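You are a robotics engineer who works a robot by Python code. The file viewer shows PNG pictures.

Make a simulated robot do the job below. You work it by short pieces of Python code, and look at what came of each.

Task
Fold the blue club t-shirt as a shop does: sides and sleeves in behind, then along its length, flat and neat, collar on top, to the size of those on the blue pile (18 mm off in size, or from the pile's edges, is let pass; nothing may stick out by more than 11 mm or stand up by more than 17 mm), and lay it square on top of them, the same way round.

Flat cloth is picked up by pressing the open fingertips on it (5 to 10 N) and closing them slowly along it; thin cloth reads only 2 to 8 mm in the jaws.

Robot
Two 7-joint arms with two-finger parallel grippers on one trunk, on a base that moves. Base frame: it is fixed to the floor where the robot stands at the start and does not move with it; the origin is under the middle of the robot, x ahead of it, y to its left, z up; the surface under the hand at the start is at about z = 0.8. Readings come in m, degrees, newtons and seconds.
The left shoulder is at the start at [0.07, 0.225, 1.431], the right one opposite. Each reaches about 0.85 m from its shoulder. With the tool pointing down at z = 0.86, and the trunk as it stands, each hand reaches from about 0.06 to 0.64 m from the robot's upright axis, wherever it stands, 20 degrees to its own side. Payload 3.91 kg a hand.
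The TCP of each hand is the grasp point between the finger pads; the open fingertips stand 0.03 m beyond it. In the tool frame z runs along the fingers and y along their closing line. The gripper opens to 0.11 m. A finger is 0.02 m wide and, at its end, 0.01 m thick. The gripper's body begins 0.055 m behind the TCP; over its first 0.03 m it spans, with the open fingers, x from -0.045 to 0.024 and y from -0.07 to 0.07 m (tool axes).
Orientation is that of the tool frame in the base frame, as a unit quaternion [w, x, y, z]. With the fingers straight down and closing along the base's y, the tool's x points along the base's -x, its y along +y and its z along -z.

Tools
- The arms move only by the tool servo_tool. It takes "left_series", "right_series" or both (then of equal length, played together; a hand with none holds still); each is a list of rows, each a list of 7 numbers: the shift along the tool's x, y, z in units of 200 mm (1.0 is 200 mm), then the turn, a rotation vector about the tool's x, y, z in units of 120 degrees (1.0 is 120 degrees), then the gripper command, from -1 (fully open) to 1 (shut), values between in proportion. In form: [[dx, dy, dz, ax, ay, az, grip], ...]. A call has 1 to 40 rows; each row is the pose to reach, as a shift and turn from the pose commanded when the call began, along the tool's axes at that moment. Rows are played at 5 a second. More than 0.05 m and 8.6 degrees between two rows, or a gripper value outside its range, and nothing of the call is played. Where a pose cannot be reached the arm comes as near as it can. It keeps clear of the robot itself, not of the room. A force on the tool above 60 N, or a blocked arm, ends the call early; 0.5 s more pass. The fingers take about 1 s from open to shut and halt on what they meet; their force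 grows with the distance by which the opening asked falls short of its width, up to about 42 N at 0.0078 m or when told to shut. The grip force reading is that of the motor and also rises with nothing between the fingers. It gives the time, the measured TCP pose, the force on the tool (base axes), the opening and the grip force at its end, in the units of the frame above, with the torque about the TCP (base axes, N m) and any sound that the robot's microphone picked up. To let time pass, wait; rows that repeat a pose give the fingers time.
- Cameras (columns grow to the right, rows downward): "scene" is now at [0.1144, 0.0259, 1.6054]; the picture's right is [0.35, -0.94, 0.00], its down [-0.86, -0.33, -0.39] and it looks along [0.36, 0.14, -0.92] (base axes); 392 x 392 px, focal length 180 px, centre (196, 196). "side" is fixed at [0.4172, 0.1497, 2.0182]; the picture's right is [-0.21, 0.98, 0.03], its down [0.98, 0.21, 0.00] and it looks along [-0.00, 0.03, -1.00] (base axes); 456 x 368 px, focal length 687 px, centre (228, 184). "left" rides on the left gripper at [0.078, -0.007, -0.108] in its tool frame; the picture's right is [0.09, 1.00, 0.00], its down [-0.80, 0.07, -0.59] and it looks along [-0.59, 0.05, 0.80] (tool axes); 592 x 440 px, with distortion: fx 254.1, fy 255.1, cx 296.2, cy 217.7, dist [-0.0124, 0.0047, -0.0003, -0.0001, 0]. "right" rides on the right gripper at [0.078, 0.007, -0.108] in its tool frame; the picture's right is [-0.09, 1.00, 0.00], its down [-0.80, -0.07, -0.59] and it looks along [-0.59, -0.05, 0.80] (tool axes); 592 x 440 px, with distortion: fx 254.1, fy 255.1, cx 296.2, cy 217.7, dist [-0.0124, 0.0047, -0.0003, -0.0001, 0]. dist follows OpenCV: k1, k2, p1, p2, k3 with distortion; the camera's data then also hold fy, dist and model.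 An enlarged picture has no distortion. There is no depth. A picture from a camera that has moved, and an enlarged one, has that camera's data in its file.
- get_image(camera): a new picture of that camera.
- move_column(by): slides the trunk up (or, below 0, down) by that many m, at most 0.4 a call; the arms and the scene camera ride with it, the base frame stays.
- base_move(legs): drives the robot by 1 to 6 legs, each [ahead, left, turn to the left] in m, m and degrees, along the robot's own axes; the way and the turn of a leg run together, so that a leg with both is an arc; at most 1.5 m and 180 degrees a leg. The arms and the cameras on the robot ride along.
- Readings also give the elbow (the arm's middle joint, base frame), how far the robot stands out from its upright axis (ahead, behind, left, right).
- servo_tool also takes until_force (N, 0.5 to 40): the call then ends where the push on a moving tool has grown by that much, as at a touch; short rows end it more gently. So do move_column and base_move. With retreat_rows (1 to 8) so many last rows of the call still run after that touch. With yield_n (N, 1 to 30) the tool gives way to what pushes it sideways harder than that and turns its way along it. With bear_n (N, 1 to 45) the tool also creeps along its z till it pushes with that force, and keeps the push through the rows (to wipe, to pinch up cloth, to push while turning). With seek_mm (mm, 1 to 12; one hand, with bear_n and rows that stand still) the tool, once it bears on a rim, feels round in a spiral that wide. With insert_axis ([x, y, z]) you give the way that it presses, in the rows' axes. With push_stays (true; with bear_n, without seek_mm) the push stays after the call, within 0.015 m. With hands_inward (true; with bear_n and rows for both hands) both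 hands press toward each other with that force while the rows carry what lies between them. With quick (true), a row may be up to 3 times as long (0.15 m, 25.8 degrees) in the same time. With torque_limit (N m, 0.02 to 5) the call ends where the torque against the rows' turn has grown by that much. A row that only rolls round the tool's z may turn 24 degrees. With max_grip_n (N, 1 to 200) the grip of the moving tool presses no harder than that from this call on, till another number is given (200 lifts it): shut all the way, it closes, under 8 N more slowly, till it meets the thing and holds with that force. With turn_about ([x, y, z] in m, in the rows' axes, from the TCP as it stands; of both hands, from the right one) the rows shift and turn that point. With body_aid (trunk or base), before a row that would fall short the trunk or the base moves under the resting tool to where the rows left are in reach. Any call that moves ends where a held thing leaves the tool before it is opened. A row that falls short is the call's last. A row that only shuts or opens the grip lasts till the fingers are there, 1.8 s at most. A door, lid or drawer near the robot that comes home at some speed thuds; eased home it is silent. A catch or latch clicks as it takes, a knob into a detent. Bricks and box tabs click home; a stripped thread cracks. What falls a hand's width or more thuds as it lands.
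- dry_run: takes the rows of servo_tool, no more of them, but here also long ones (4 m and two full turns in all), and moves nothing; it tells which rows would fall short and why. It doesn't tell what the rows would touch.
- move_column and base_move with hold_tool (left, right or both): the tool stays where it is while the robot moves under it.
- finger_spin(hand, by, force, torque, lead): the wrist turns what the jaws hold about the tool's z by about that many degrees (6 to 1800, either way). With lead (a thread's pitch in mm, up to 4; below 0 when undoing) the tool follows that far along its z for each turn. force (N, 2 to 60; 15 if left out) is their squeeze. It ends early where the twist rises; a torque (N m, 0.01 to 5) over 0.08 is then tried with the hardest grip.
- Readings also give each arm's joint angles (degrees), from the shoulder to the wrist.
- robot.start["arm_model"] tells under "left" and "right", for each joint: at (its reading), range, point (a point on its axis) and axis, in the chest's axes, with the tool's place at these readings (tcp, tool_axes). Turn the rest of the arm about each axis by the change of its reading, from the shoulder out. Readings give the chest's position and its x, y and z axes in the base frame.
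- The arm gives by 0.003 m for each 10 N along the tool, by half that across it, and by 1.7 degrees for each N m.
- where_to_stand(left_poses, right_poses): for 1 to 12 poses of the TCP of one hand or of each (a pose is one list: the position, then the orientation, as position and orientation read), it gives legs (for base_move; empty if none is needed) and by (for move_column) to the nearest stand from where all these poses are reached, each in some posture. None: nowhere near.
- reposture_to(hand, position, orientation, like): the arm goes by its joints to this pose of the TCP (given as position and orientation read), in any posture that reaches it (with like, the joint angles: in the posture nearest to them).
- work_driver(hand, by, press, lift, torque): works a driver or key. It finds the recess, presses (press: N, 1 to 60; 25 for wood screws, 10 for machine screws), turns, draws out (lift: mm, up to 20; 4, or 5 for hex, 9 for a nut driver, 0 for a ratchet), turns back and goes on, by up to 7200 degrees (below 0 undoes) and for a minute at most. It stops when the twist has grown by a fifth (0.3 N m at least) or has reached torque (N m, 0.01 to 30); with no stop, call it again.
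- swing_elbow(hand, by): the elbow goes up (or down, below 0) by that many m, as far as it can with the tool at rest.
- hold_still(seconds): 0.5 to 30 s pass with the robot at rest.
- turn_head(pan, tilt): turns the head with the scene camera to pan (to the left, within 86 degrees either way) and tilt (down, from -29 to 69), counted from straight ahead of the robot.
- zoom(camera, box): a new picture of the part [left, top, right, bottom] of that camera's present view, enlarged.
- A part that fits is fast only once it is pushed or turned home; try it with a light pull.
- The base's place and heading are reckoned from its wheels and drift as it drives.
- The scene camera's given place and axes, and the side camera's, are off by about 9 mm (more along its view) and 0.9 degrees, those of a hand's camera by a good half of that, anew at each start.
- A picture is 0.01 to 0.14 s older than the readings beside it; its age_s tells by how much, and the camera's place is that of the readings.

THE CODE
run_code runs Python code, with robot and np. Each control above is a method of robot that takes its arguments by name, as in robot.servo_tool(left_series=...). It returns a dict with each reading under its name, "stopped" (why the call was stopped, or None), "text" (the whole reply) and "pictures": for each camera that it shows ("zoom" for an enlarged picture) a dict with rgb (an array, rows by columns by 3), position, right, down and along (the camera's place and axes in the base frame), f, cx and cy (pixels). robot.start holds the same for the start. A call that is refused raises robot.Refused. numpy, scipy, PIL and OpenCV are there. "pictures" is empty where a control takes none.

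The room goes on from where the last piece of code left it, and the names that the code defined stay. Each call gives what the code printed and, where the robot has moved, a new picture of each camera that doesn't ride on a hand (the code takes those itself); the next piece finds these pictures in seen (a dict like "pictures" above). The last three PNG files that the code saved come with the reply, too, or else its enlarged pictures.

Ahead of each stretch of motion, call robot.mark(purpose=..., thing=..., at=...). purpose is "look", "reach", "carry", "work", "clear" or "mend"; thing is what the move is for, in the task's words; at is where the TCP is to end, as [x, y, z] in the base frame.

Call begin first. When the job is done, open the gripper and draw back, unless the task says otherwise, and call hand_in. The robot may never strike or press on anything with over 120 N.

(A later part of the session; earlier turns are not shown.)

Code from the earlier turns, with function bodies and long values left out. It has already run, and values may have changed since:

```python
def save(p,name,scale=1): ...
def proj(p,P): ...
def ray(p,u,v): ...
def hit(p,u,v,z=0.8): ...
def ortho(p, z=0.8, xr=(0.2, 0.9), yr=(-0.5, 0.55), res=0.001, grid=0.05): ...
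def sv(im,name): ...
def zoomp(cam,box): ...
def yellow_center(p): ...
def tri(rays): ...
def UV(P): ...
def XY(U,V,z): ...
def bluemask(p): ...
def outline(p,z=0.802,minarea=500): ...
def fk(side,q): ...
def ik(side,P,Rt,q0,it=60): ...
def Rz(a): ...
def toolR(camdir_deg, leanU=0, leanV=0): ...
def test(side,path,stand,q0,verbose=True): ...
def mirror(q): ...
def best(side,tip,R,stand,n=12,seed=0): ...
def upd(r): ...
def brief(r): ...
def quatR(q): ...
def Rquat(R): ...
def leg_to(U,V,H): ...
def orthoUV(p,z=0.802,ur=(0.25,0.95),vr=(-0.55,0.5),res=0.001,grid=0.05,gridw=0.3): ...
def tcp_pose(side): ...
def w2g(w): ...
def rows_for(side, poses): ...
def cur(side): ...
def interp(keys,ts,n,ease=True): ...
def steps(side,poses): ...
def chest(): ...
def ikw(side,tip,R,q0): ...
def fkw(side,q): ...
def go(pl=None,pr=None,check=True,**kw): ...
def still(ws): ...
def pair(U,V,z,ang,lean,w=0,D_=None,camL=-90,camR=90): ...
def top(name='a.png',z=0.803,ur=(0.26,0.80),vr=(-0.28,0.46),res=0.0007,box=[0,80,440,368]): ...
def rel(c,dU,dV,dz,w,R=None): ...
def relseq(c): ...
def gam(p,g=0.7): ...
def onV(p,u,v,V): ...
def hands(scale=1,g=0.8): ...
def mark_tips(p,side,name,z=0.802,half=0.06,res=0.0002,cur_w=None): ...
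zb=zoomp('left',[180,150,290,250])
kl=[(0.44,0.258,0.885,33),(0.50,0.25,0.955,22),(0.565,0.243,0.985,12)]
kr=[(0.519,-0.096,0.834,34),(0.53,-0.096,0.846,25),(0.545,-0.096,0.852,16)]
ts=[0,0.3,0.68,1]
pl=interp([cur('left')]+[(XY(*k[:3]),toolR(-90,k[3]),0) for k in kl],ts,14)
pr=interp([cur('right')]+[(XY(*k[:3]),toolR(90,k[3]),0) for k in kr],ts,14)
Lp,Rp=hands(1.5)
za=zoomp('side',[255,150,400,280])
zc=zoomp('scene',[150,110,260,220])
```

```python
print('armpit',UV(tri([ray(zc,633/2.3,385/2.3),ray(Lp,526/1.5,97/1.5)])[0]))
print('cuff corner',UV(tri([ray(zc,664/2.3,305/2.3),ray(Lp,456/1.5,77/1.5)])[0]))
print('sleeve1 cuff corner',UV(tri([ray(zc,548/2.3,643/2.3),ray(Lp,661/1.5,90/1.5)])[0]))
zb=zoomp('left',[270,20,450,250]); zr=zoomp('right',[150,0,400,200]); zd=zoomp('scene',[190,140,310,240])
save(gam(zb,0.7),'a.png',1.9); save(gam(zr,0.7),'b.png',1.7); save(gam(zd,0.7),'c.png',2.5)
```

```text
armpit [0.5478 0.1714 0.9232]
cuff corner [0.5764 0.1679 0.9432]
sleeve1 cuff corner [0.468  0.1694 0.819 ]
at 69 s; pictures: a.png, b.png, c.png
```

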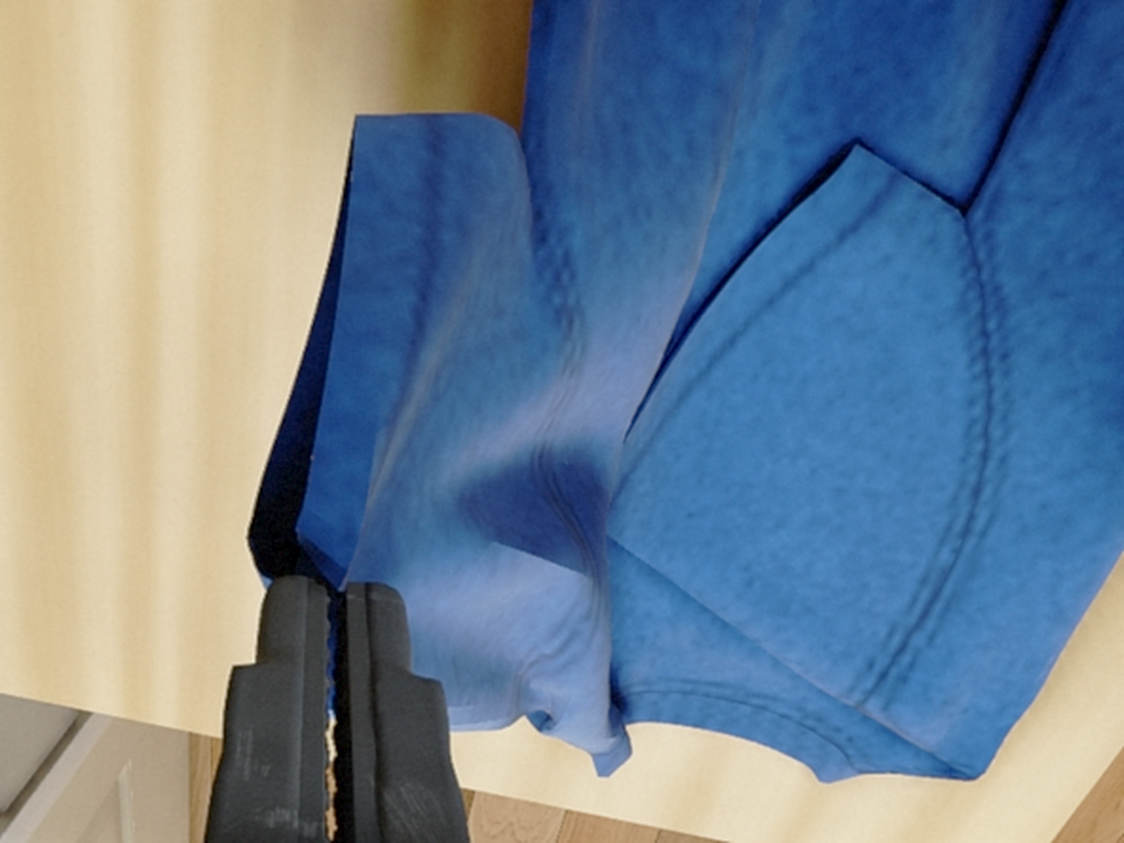

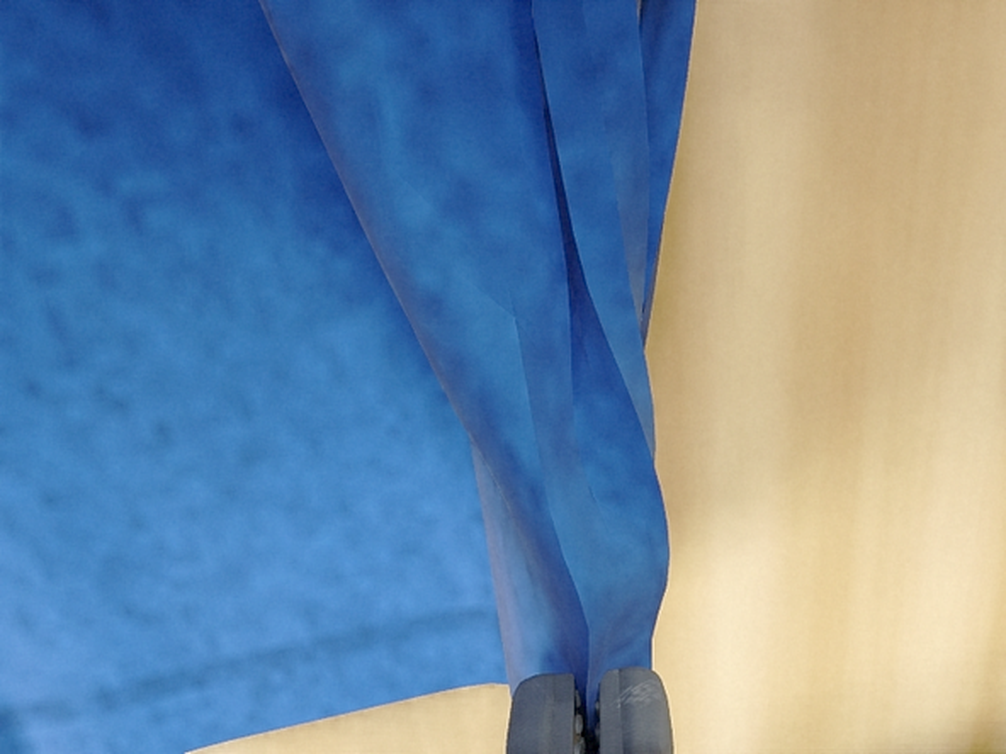

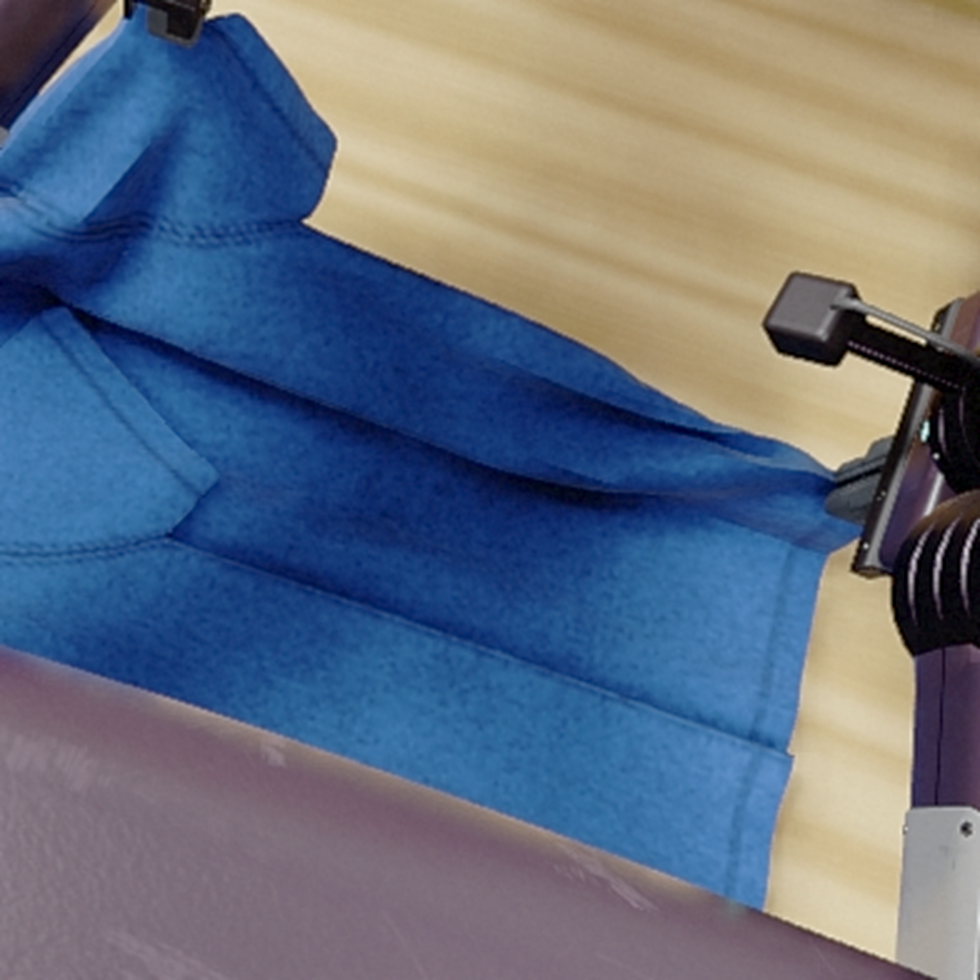

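```python
kl=[(0.615,0.25,0.955,6),(0.662,0.258,0.895,1),(0.688,0.262,0.838,0)]
kr=[(0.562,-0.096,0.846,8),(0.578,-0.096,0.832,2),(0.587,-0.096,0.816,0)]
ts=[0,0.3,0.68,1]
pl=interp([cur('left')]+[(XY(*k[:3]),toolR(-90,k[3]),0) for k in kl],ts,13)
pr=interp([cur('right')]+[(XY(*k[:3]),toolR(90,k[3]),0) for k in kr],ts,13)
print(steps('left',pl),max(np.linalg.norm(a_[0]-b_[0]) for a_,b_ in zip(pl,pr)))
robot.mark(purpose='mend',thing='pleat at the far shoulder of the blue club t-shirt',at=list(pl[-1][0]-0.03*pl[-1][1][:,2]))
r=go(pl,pr)
Lp,Rp=hands(1.5)
zc=zoomp('scene',[155,115,305,245])
save(gam(zc),'c.png',2.6); T3=top(); save(gam(Lp,0.7),'l.png',1.5)
```

```text
(np.float64(0.018084497280452347), np.float64(1.7567477401741458)) 0.37262447584666264
t 72.5 stopped None
l tipUV [0.6876 0.2629 0.8372] F [-0.4, -0.5, 0.6] w 0.0017 gf 42.2 q [41.5, -5.8, -6.8, 49.7, 11.0, -91.5, 87.4]
r tipUV [ 0.5877 -0.0965  0.8155] F [0.0, 0.2, 0.4] w 0.0024 gf 42.3 q [18.2, 0.9, -7.0, 80.9, 17.1, -99.4, 79.7]
base [0.0283, 0.1161, 12.5] chest [0.027, 0.1169, 1.2806]
at 73 s; pictures: scene, side, c.png, a.png, l.png
```

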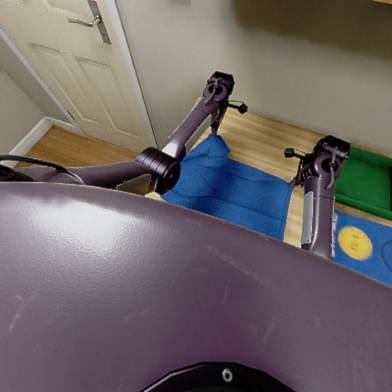

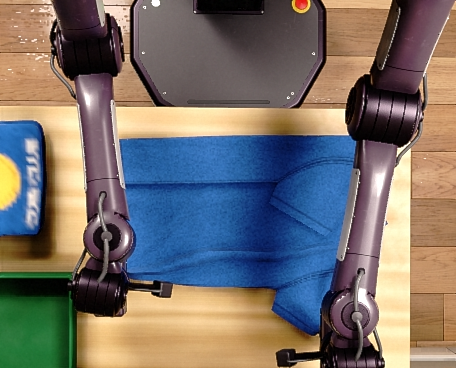

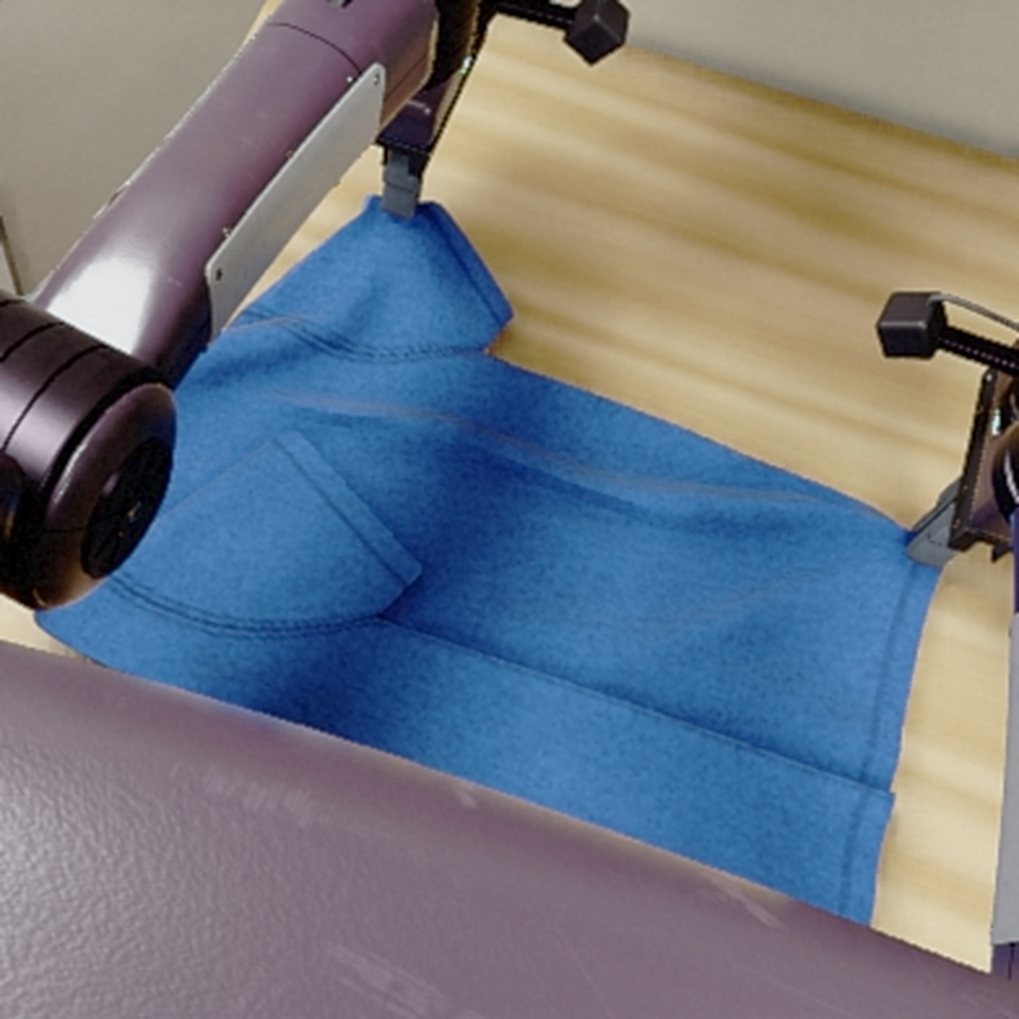

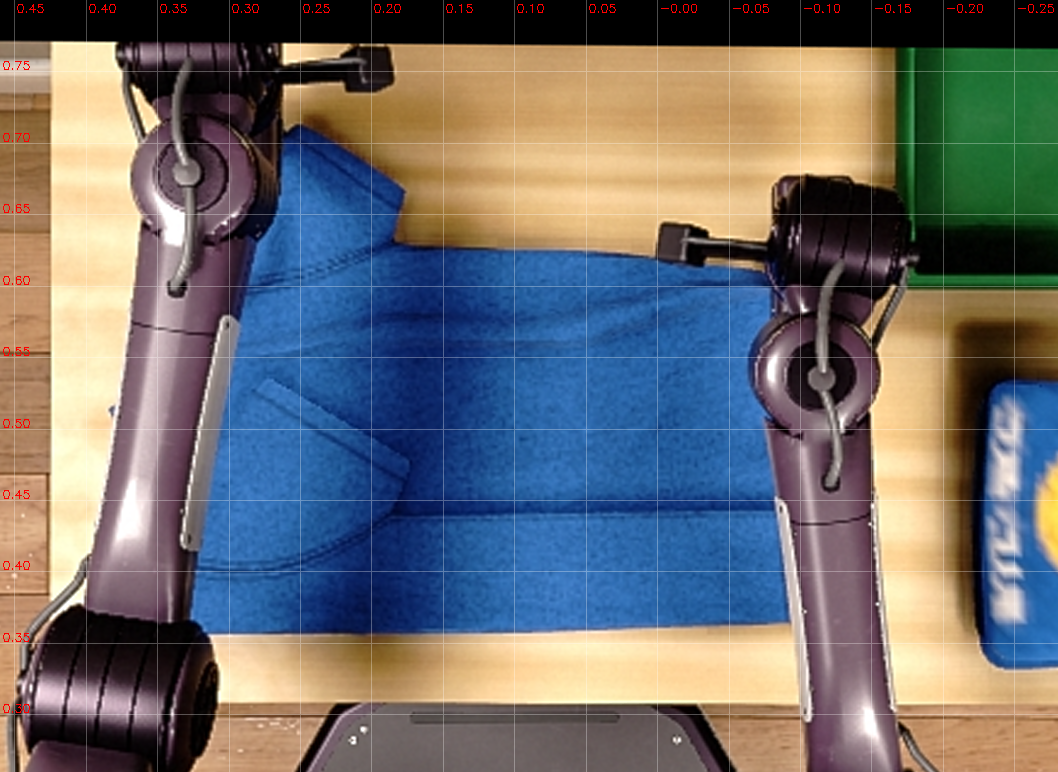

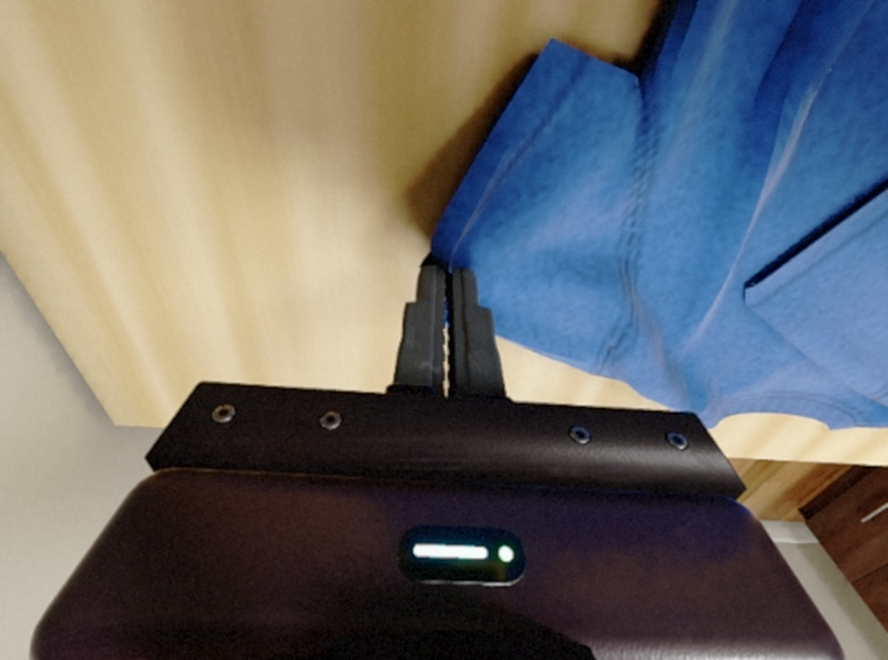

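```python
pl=interp([cur('left'),(XY(0.704,0.259,0.826),toolR(-90),0)],[0,1],4,ease=False)
pr=interp([cur('right'),(XY(0.595,-0.096,0.812),toolR(90),0)],[0,1],4,ease=False)
robot.mark(purpose='mend',thing='pleat at the far shoulder of the blue club t-shirt',at=list(pl[-1][0]-0.03*pl[-1][1][:,2]))
r=go(pl,pr)
Lp,Rp=hands(1.5)
zc=zoomp('scene',[155,115,305,245])
save(gam(zc),'c.png',2.6); T3=top(); save(gam(Lp,0.7),'l.png',1.5)
```

```text
t 73.9 stopped None
l tipUV [0.704  0.259  0.8261] F [-1.6, -1.4, -1.5] w 0.0017 gf 41.8 q [46.5, -6.8, -5.6, 39.8, 10.6, -86.2, 88.3]
r tipUV [ 0.5948 -0.096   0.8122] F [0.3, -1.0, 0.3] w 0.0024 gf 41.7 q [19.1, 0.4, -6.5, 79.1, 17.0, -98.0, 79.4]
base [0.0283, 0.1161, 12.5] chest [0.027, 0.1169, 1.2806]
at 74 s; pictures: scene, side, c.png, a.png, l.png
```

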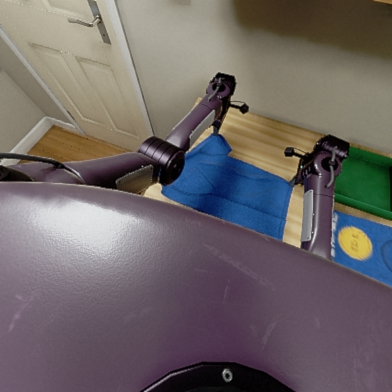

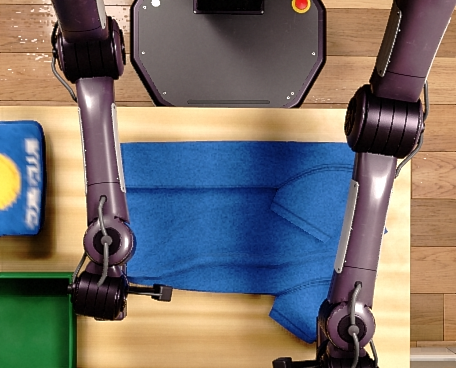

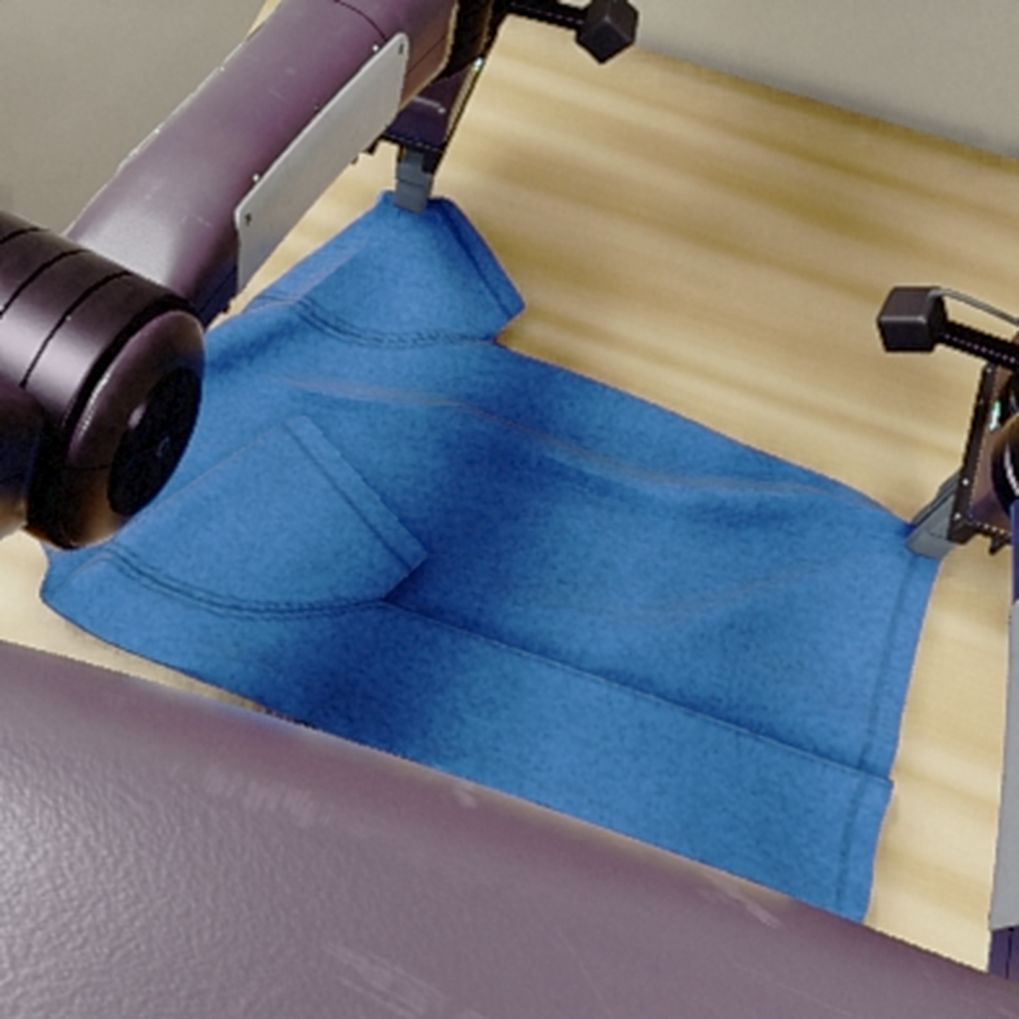

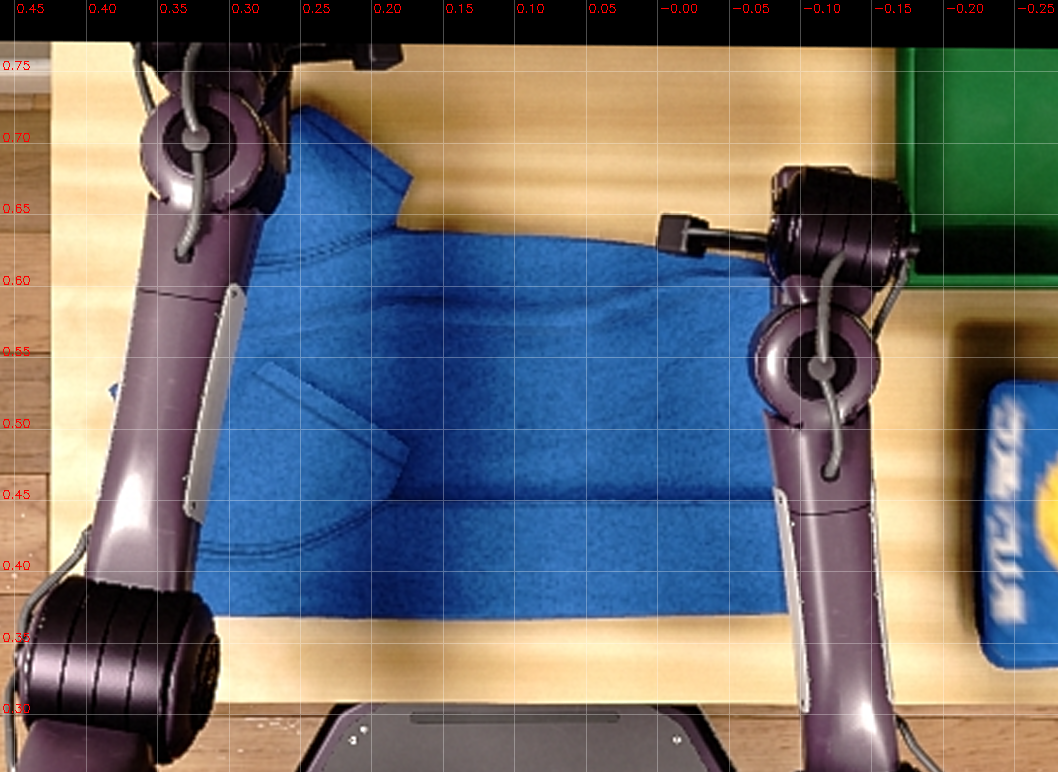

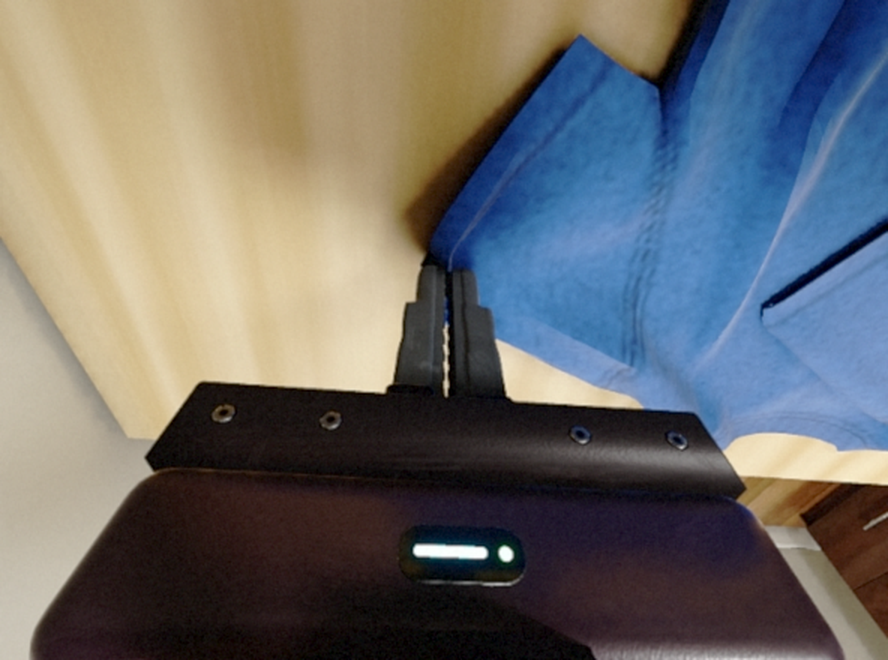

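```python
kl=[(0.693,0.259,0.856,3),(0.655,0.26,0.882,10),(0.595,0.26,0.888,19),(0.525,0.26,0.882,28),(0.46,0.26,0.862,36),(0.41,0.26,0.829,40)]
kr=[(0.595,-0.096,0.814,1),(0.594,-0.096,0.818,4),(0.588,-0.096,0.828,10),(0.565,-0.096,0.843,22),(0.535,-0.096,0.84,34),(0.515,-0.096,0.823,40)]
ts=[0,0.10,0.24,0.42,0.62,0.82,1]
pl=interp([cur('left')]+[(XY(*k[:3]),toolR(-90,k[3]),0) for k in kl],ts,24)
pr=interp([cur('right')]+[(XY(*k[:3]),toolR(90,k[3]),0) for k in kr],ts,24)
print(steps('left',pl),max(np.linalg.norm(a_[0]-b_[0]) for a_,b_ in zip(pl,pr)))
robot.mark(purpose='work',thing='far sleeve and side of the blue club t-shirt',at=list(pl[-1][0]-0.03*pl[-1][1][:,2]))
r=go(pl,pr)
Lp,Rp=hands(1.5)
zc=zoomp('scene',[160,150,300,240]); za=zoomp('side',[255,135,400,265])
save(gam(zc),'c.png',2.6); save(gam(za),'b.png',2.2); T3=top()
```

```text
(np.float64(0.017565290187322963), np.float64(2.316602316602321)) 0.3716122635027369
t 79.8 stopped None
l tipUV [0.4105 0.2608 0.8302] F [-2.5, 0.5, 0.4] w 0.0017 gf 41.9 q [-25.1, 34.7, -42.5, 126.6, 42.7, -50.8, 101.5]
r tipUV [ 0.5149 -0.0956  0.8231] F [0.1, -2.2, 1.5] w 0.0024 gf 41.8 q [-24.1, -8.6, -0.3, 116.1, 6.5, -51.6, 77.7]
base [0.0283, 0.1161, 12.5] chest [0.023, 0.117, 1.2809]
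at 80 s; pictures: scene, side, c.png, b.png, a.png
```

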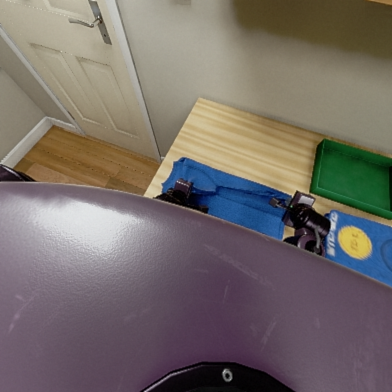

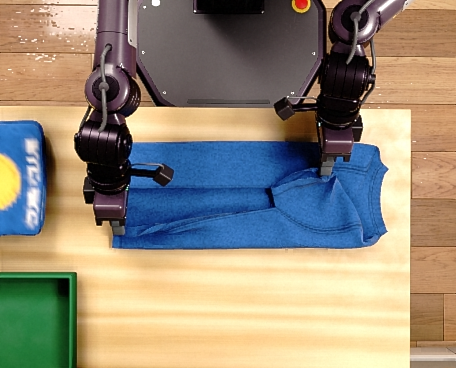

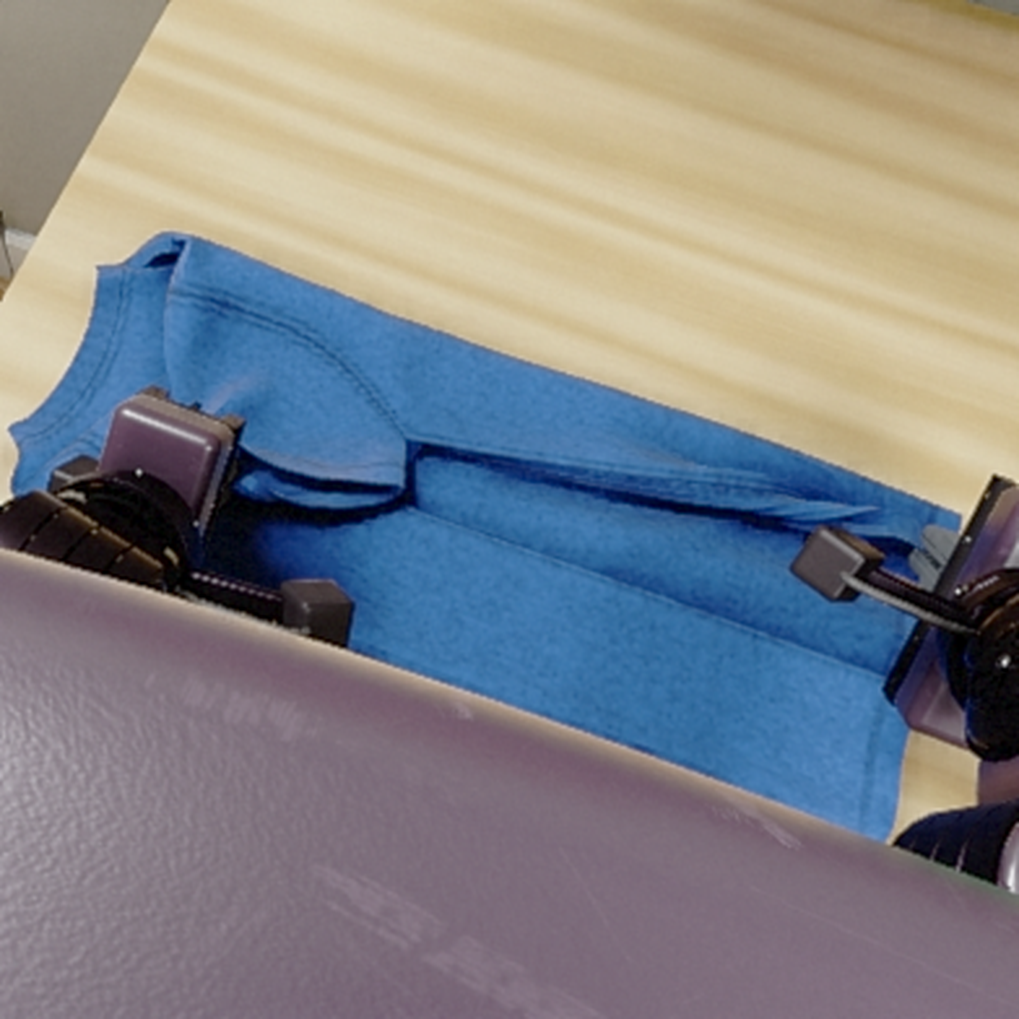

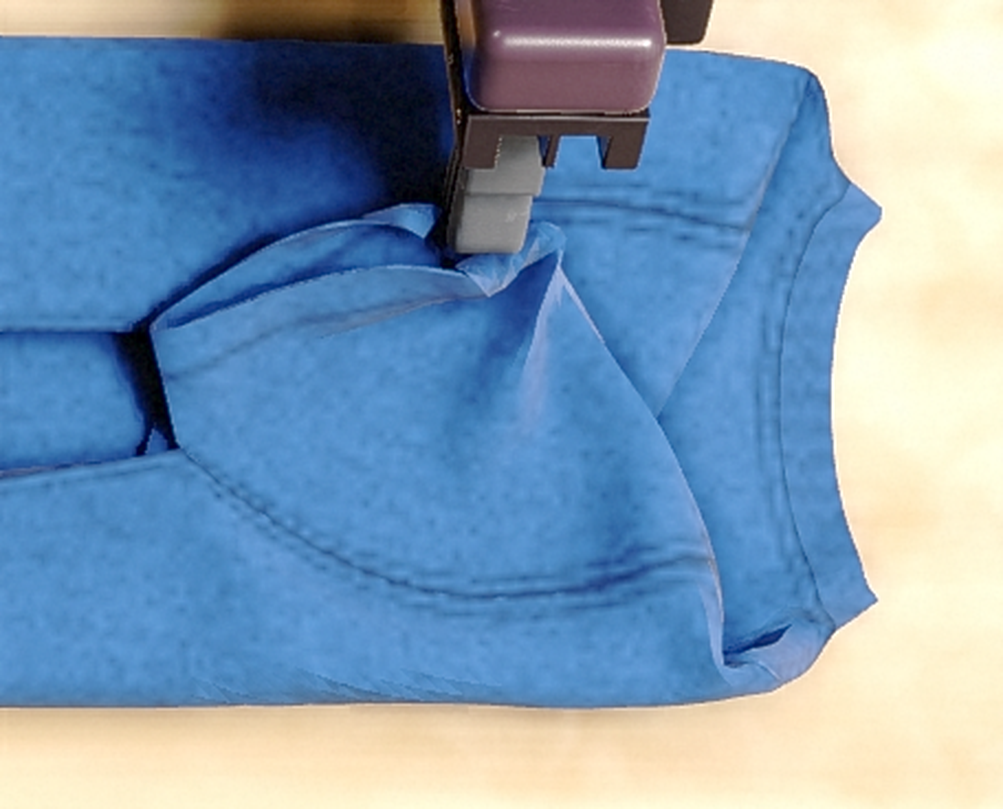

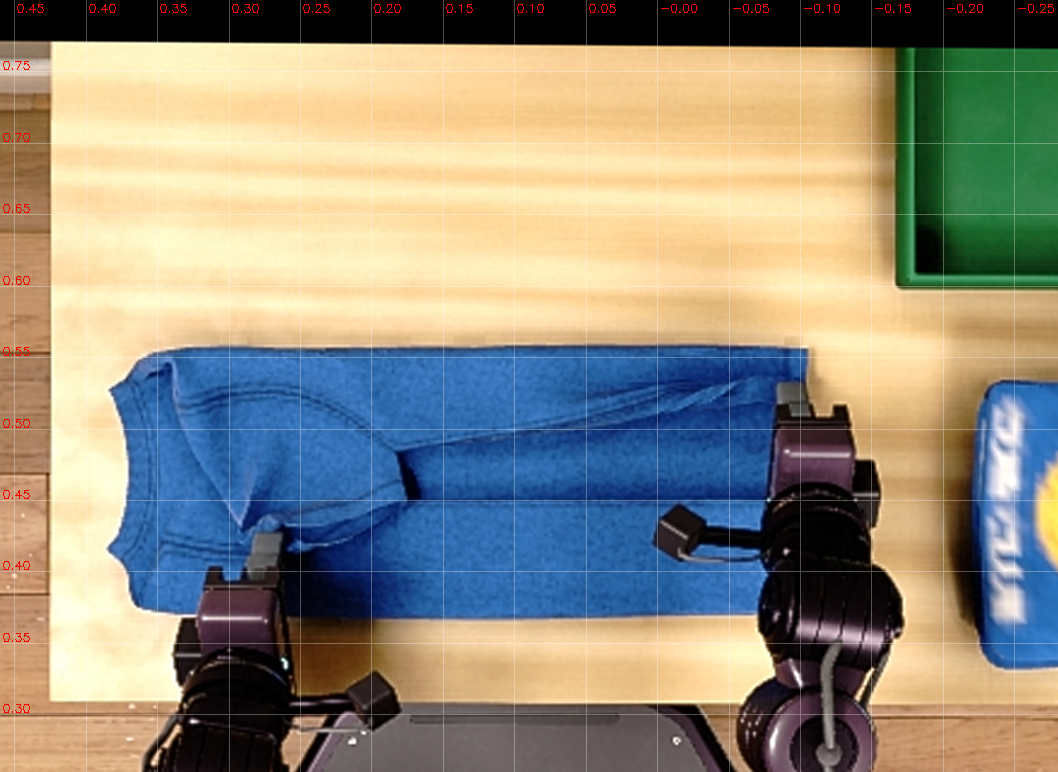

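```python
cl,cr=cur('left'),cur('right')
def relseq(c,lean,cam): return [rel(c,0,0,0.0,0.016),rel(c,-0.006,0,0.0,0.016),rel(c,-0.016,0,0.0,0.016),rel(c,-0.028,0,0.002,0.016),rel(c,-0.038,0,0.010,0.02,toolR(cam,lean-3)),rel(c,-0.042,0,0.026,0.024,toolR(cam,lean-8)),rel(c,-0.04,0,0.042,0.03,toolR(cam,lean-13))]
pl,pr=relseq(cl,40,-90),relseq(cr,40,90)
robot.mark(purpose='clear',thing='far sleeve and side of the blue club t-shirt',at=list(pl[-1][0]-0.03*pl[-1][1][:,2]))
r=go(pl,pr)
Lp,Rp=hands(1.5)
T3=top()
```

```text
t 87.4 stopped None
l tipUV [0.37   0.2612 0.8715] F [-1.3, -0.4, -0.8] w 0.0299 gf 0.1 q [-10.8, 36.0, -57.9, 135.4, 79.9, -73.8, 73.9]
r tipUV [ 0.4754 -0.0955  0.8646] F [-1.8, -2.4, 0.5] w 0.0303 gf 0.1 q [-21.4, 3.3, -9.1, 125.6, 20.8, -76.4, 78.6]
base [0.0283, 0.1161, 12.5] chest [0.0231, 0.1168, 1.2814]
at 87 s; pictures: scene, side, l.png, r.png, a.png
```

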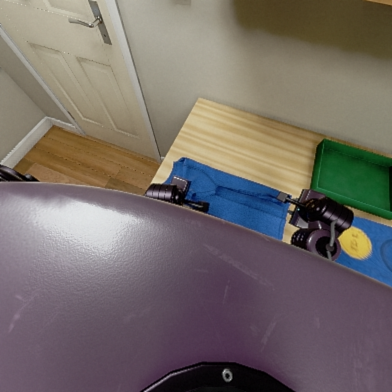

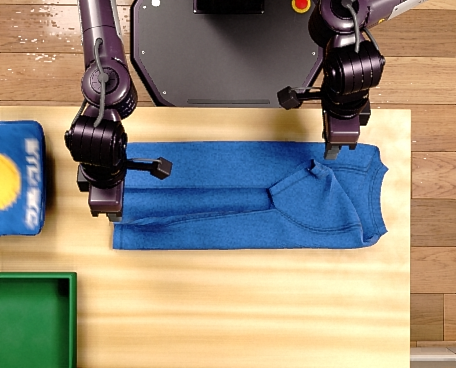

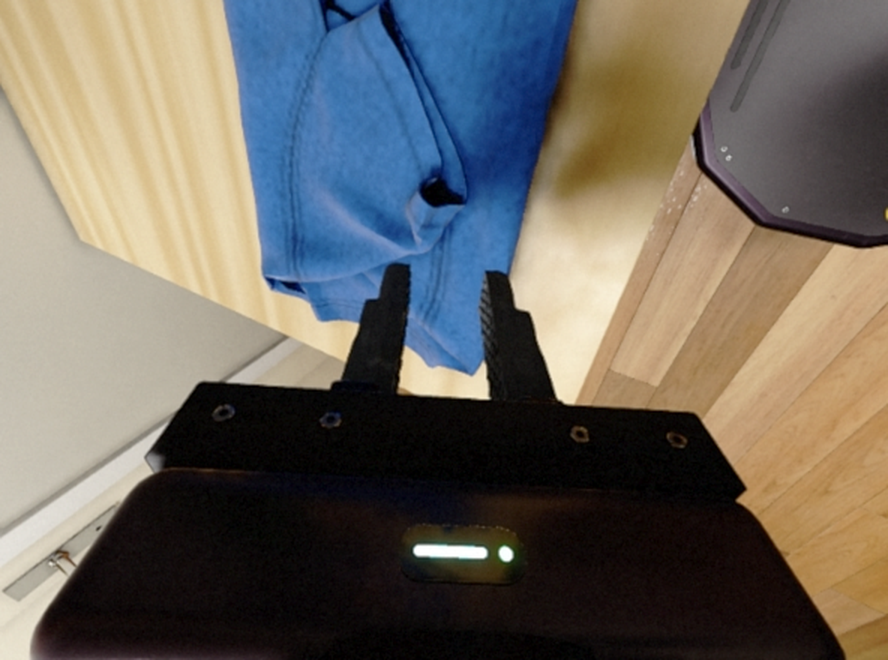

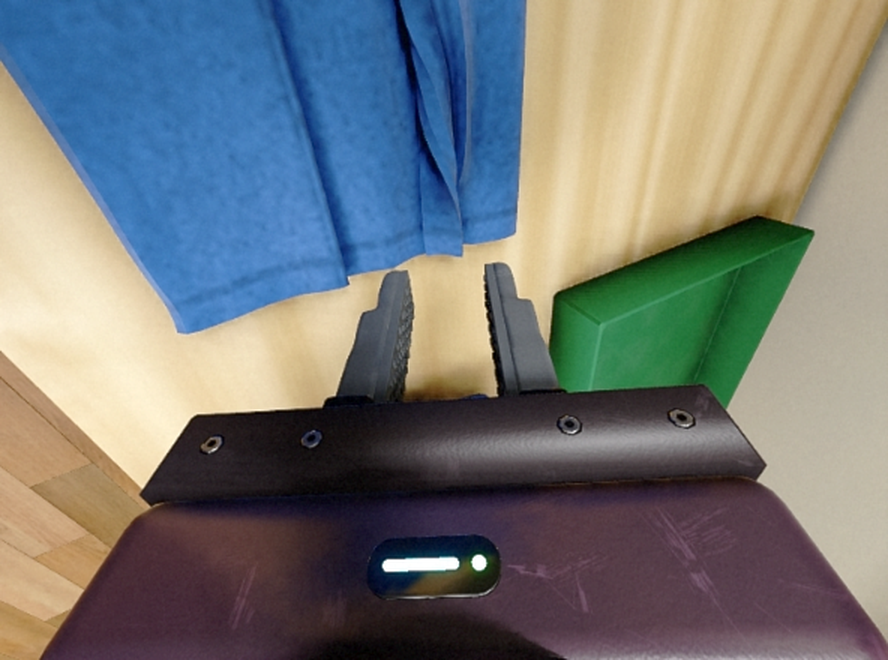

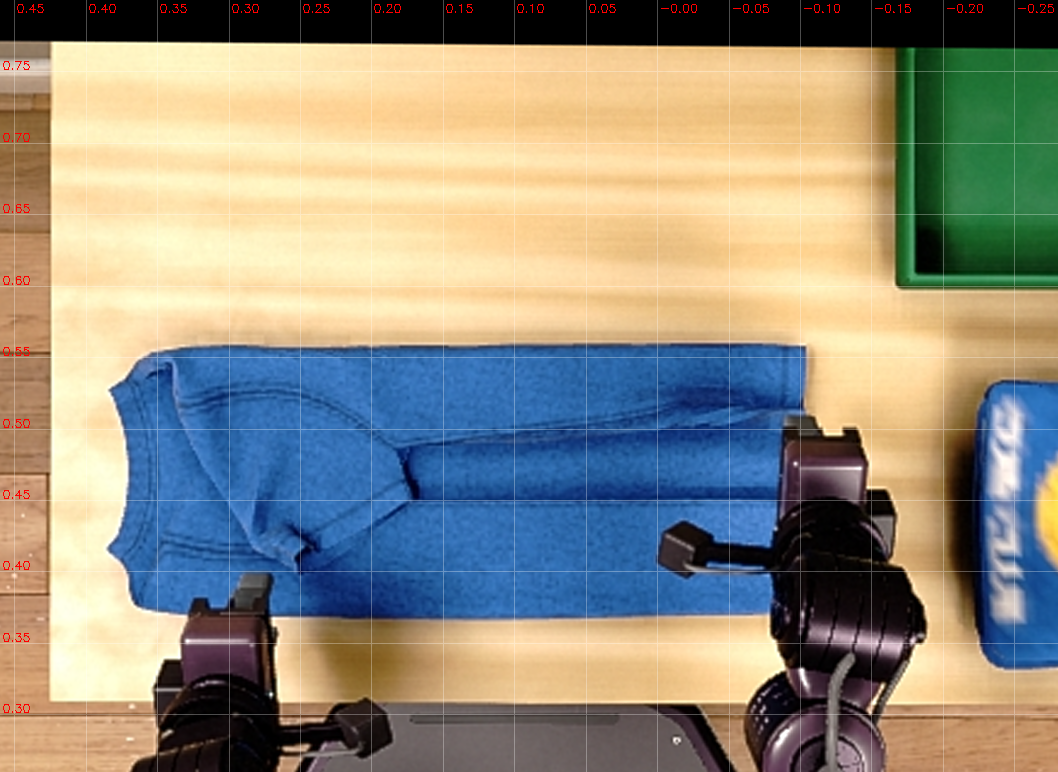

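```python
za=zoomp('left',[220,60,350,200]); zb=zoomp('right',[220,60,370,200]); zc=zoomp('side',[262,135,362,215])
save(gam(za,0.7),'a.png',1.9); save(gam(zb,0.7),'b.png',1.9); save(gam(zc,0.7),'c.png',2.2)
```

```text
at 87 s; pictures: a.png, b.png, c.png
```

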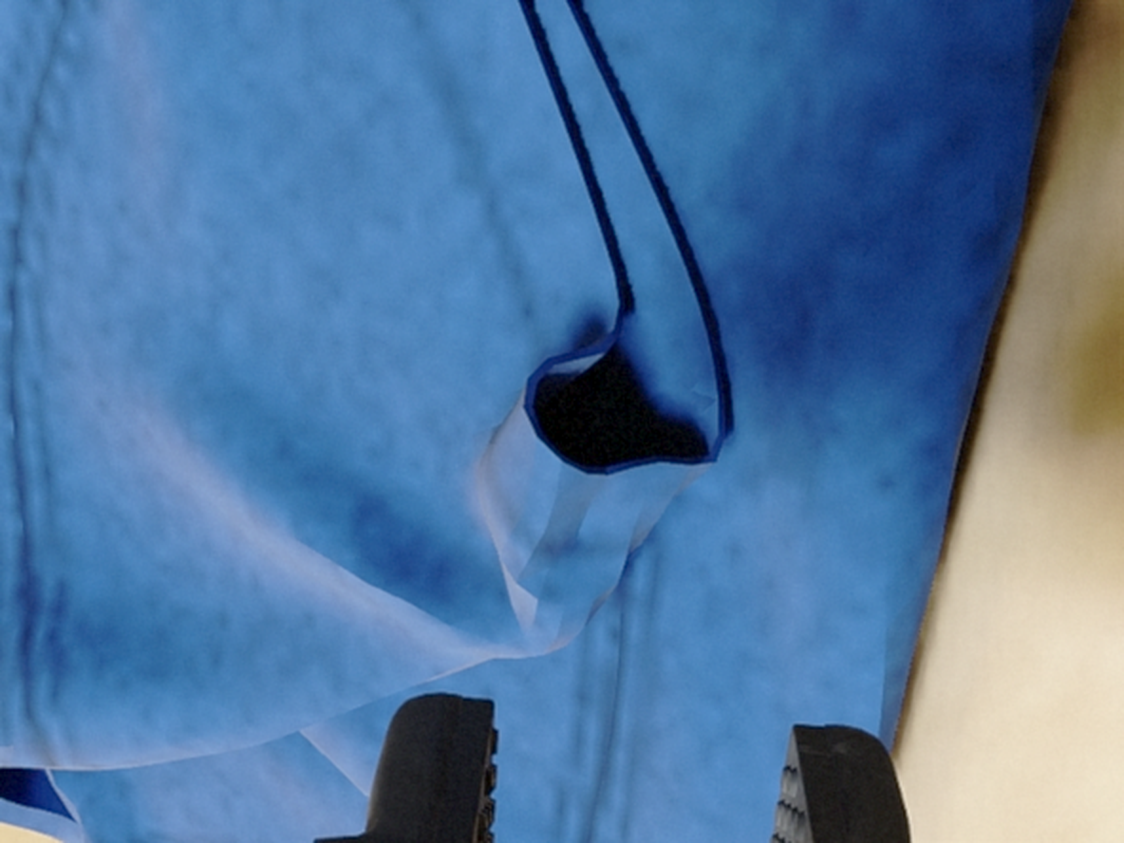

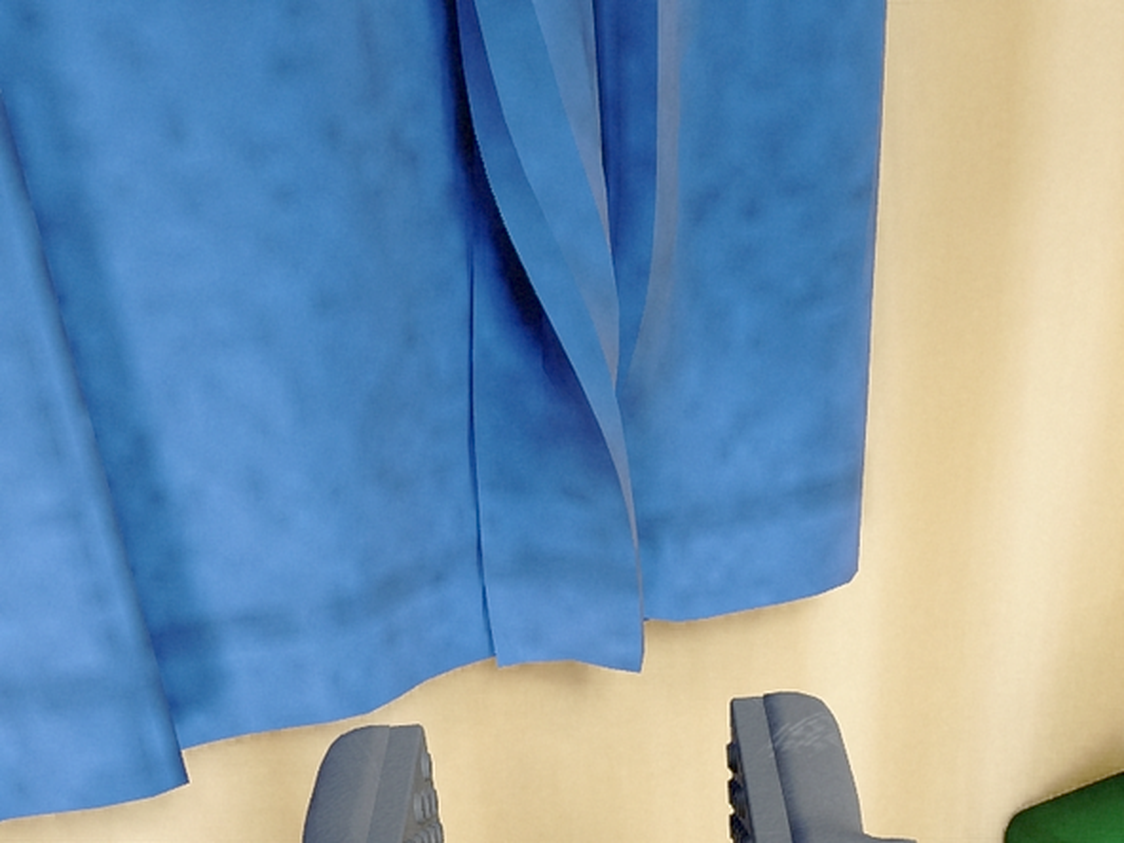

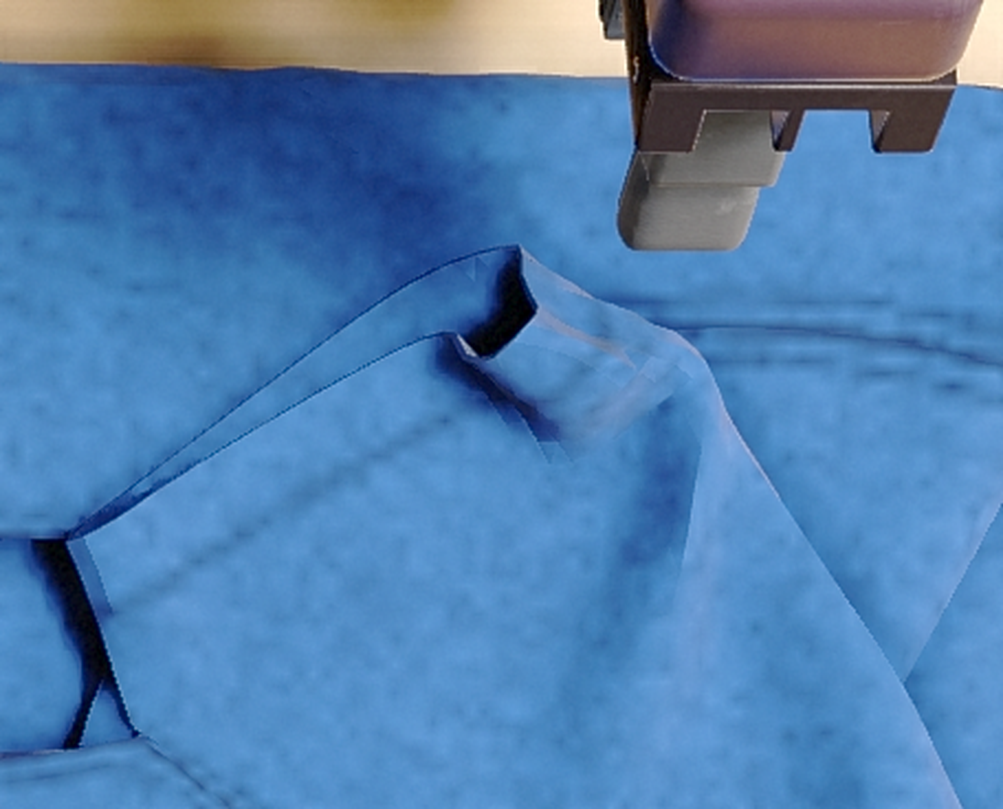

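```python
print('curl',UV(tri([ray(za,716/1.9,460/1.9),ray(zc,519/2.2,246/2.2)])[0]),UV(tri([ray(za,535/1.9,420/1.9),ray(zc,480/2.2,357/2.2)])[0]))
for z_ in (0.81,0.82,0.83): print(z_,UV(hit(za,716/1.9,460/1.9,z_)),UV(hit(za,530/1.9,400/1.9,z_)),UV(hit(za,540/1.9,650/1.9,z_)))
V0=UV(hit(zb,300/1.9,728/1.9,0.803))[1]; print(V0)
for px in [(187,782),(490,655),(500,665),(640,670),(645,620),(855,580)]: print(px,onV(zb,px[0]/1.9,px[1]/1.9,V0))
kl=[(0.42,0.257,0.862,30),(0.447,0.258,0.832,30),(0.442,0.258,0.8145,30),(0.41,0.256,0.8135,30),(0.372,0.254,0.8125,32),(0.366,0.25,0.83,32)]
kr=[(0.495,-0.02,0.852,20,8),(0.502,0.055,0.826,10,18),(0.50,0.04,0.8115,8,20),(0.492,-0.04,0.8105,8,20),(0.484,-0.115,0.8105,8,20),(0.482,-0.125,0.828,8,18)]
ts=[0,0.17,0.33,0.43,0.66,0.9,1]
pl=interp([cur('left')]+[(XY(*k[:3]),toolR(-90,k[3]),0) for k in kl],ts,24)
pr=interp([cur('right')]+[(XY(*k[:3]),toolR(90,k[3],k[4]),0) for k in kr],ts,24)
print(steps('left',pl),steps('right',pr)); print(robot.dry_run(left_series=rows_for('left',pl),right_series=rows_for('right',pr))['text'])
```

```text
curl [0.3976 0.2546 0.7929] [0.4172 0.2465 0.8126]
0.81 [0.39   0.2503 0.81  ] [0.4186 0.2487 0.81  ] [0.4146 0.2852 0.81  ]
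0.82 [0.386  0.2467 0.82  ] [0.413  0.2452 0.82  ] [0.4093 0.2798 0.82  ]
0.83 [0.382  0.2431 0.83  ] [0.4075 0.2417 0.83  ] [0.4039 0.2743 0.83  ]
-0.1155577369690689
(187, 782) [ 0.4449 -0.1156  0.8083]
(490, 655) [ 0.4936 -0.1156  0.7984]
(500, 665) [ 0.4935 -0.1156  0.8024]
(640, 670) [ 0.509  -0.1156  0.8161]
(645, 620) [ 0.5177 -0.1156  0.8021]
(855, 580) [ 0.5504 -0.1156  0.8095]
(np.float64(0.013519377935813379), np.float64(0.8502629520969909)) (np.float64(0.02739259570298834), np.float64(4.092610650151514))
right hand would fall short: row 7, 8, 9, 10, 11, 12, 13, 14, 15, 16, 17, 18, 19, 20, 21, 22, 23, 24 (row 7: the arm would meet the robot's body; short by 0.012 m and 2.0 degrees; another posture of the arm reaches the last pose; with body_aid the robot looks for a place from which the rows are in reach)
at 87 s; pictures: scene, side
```

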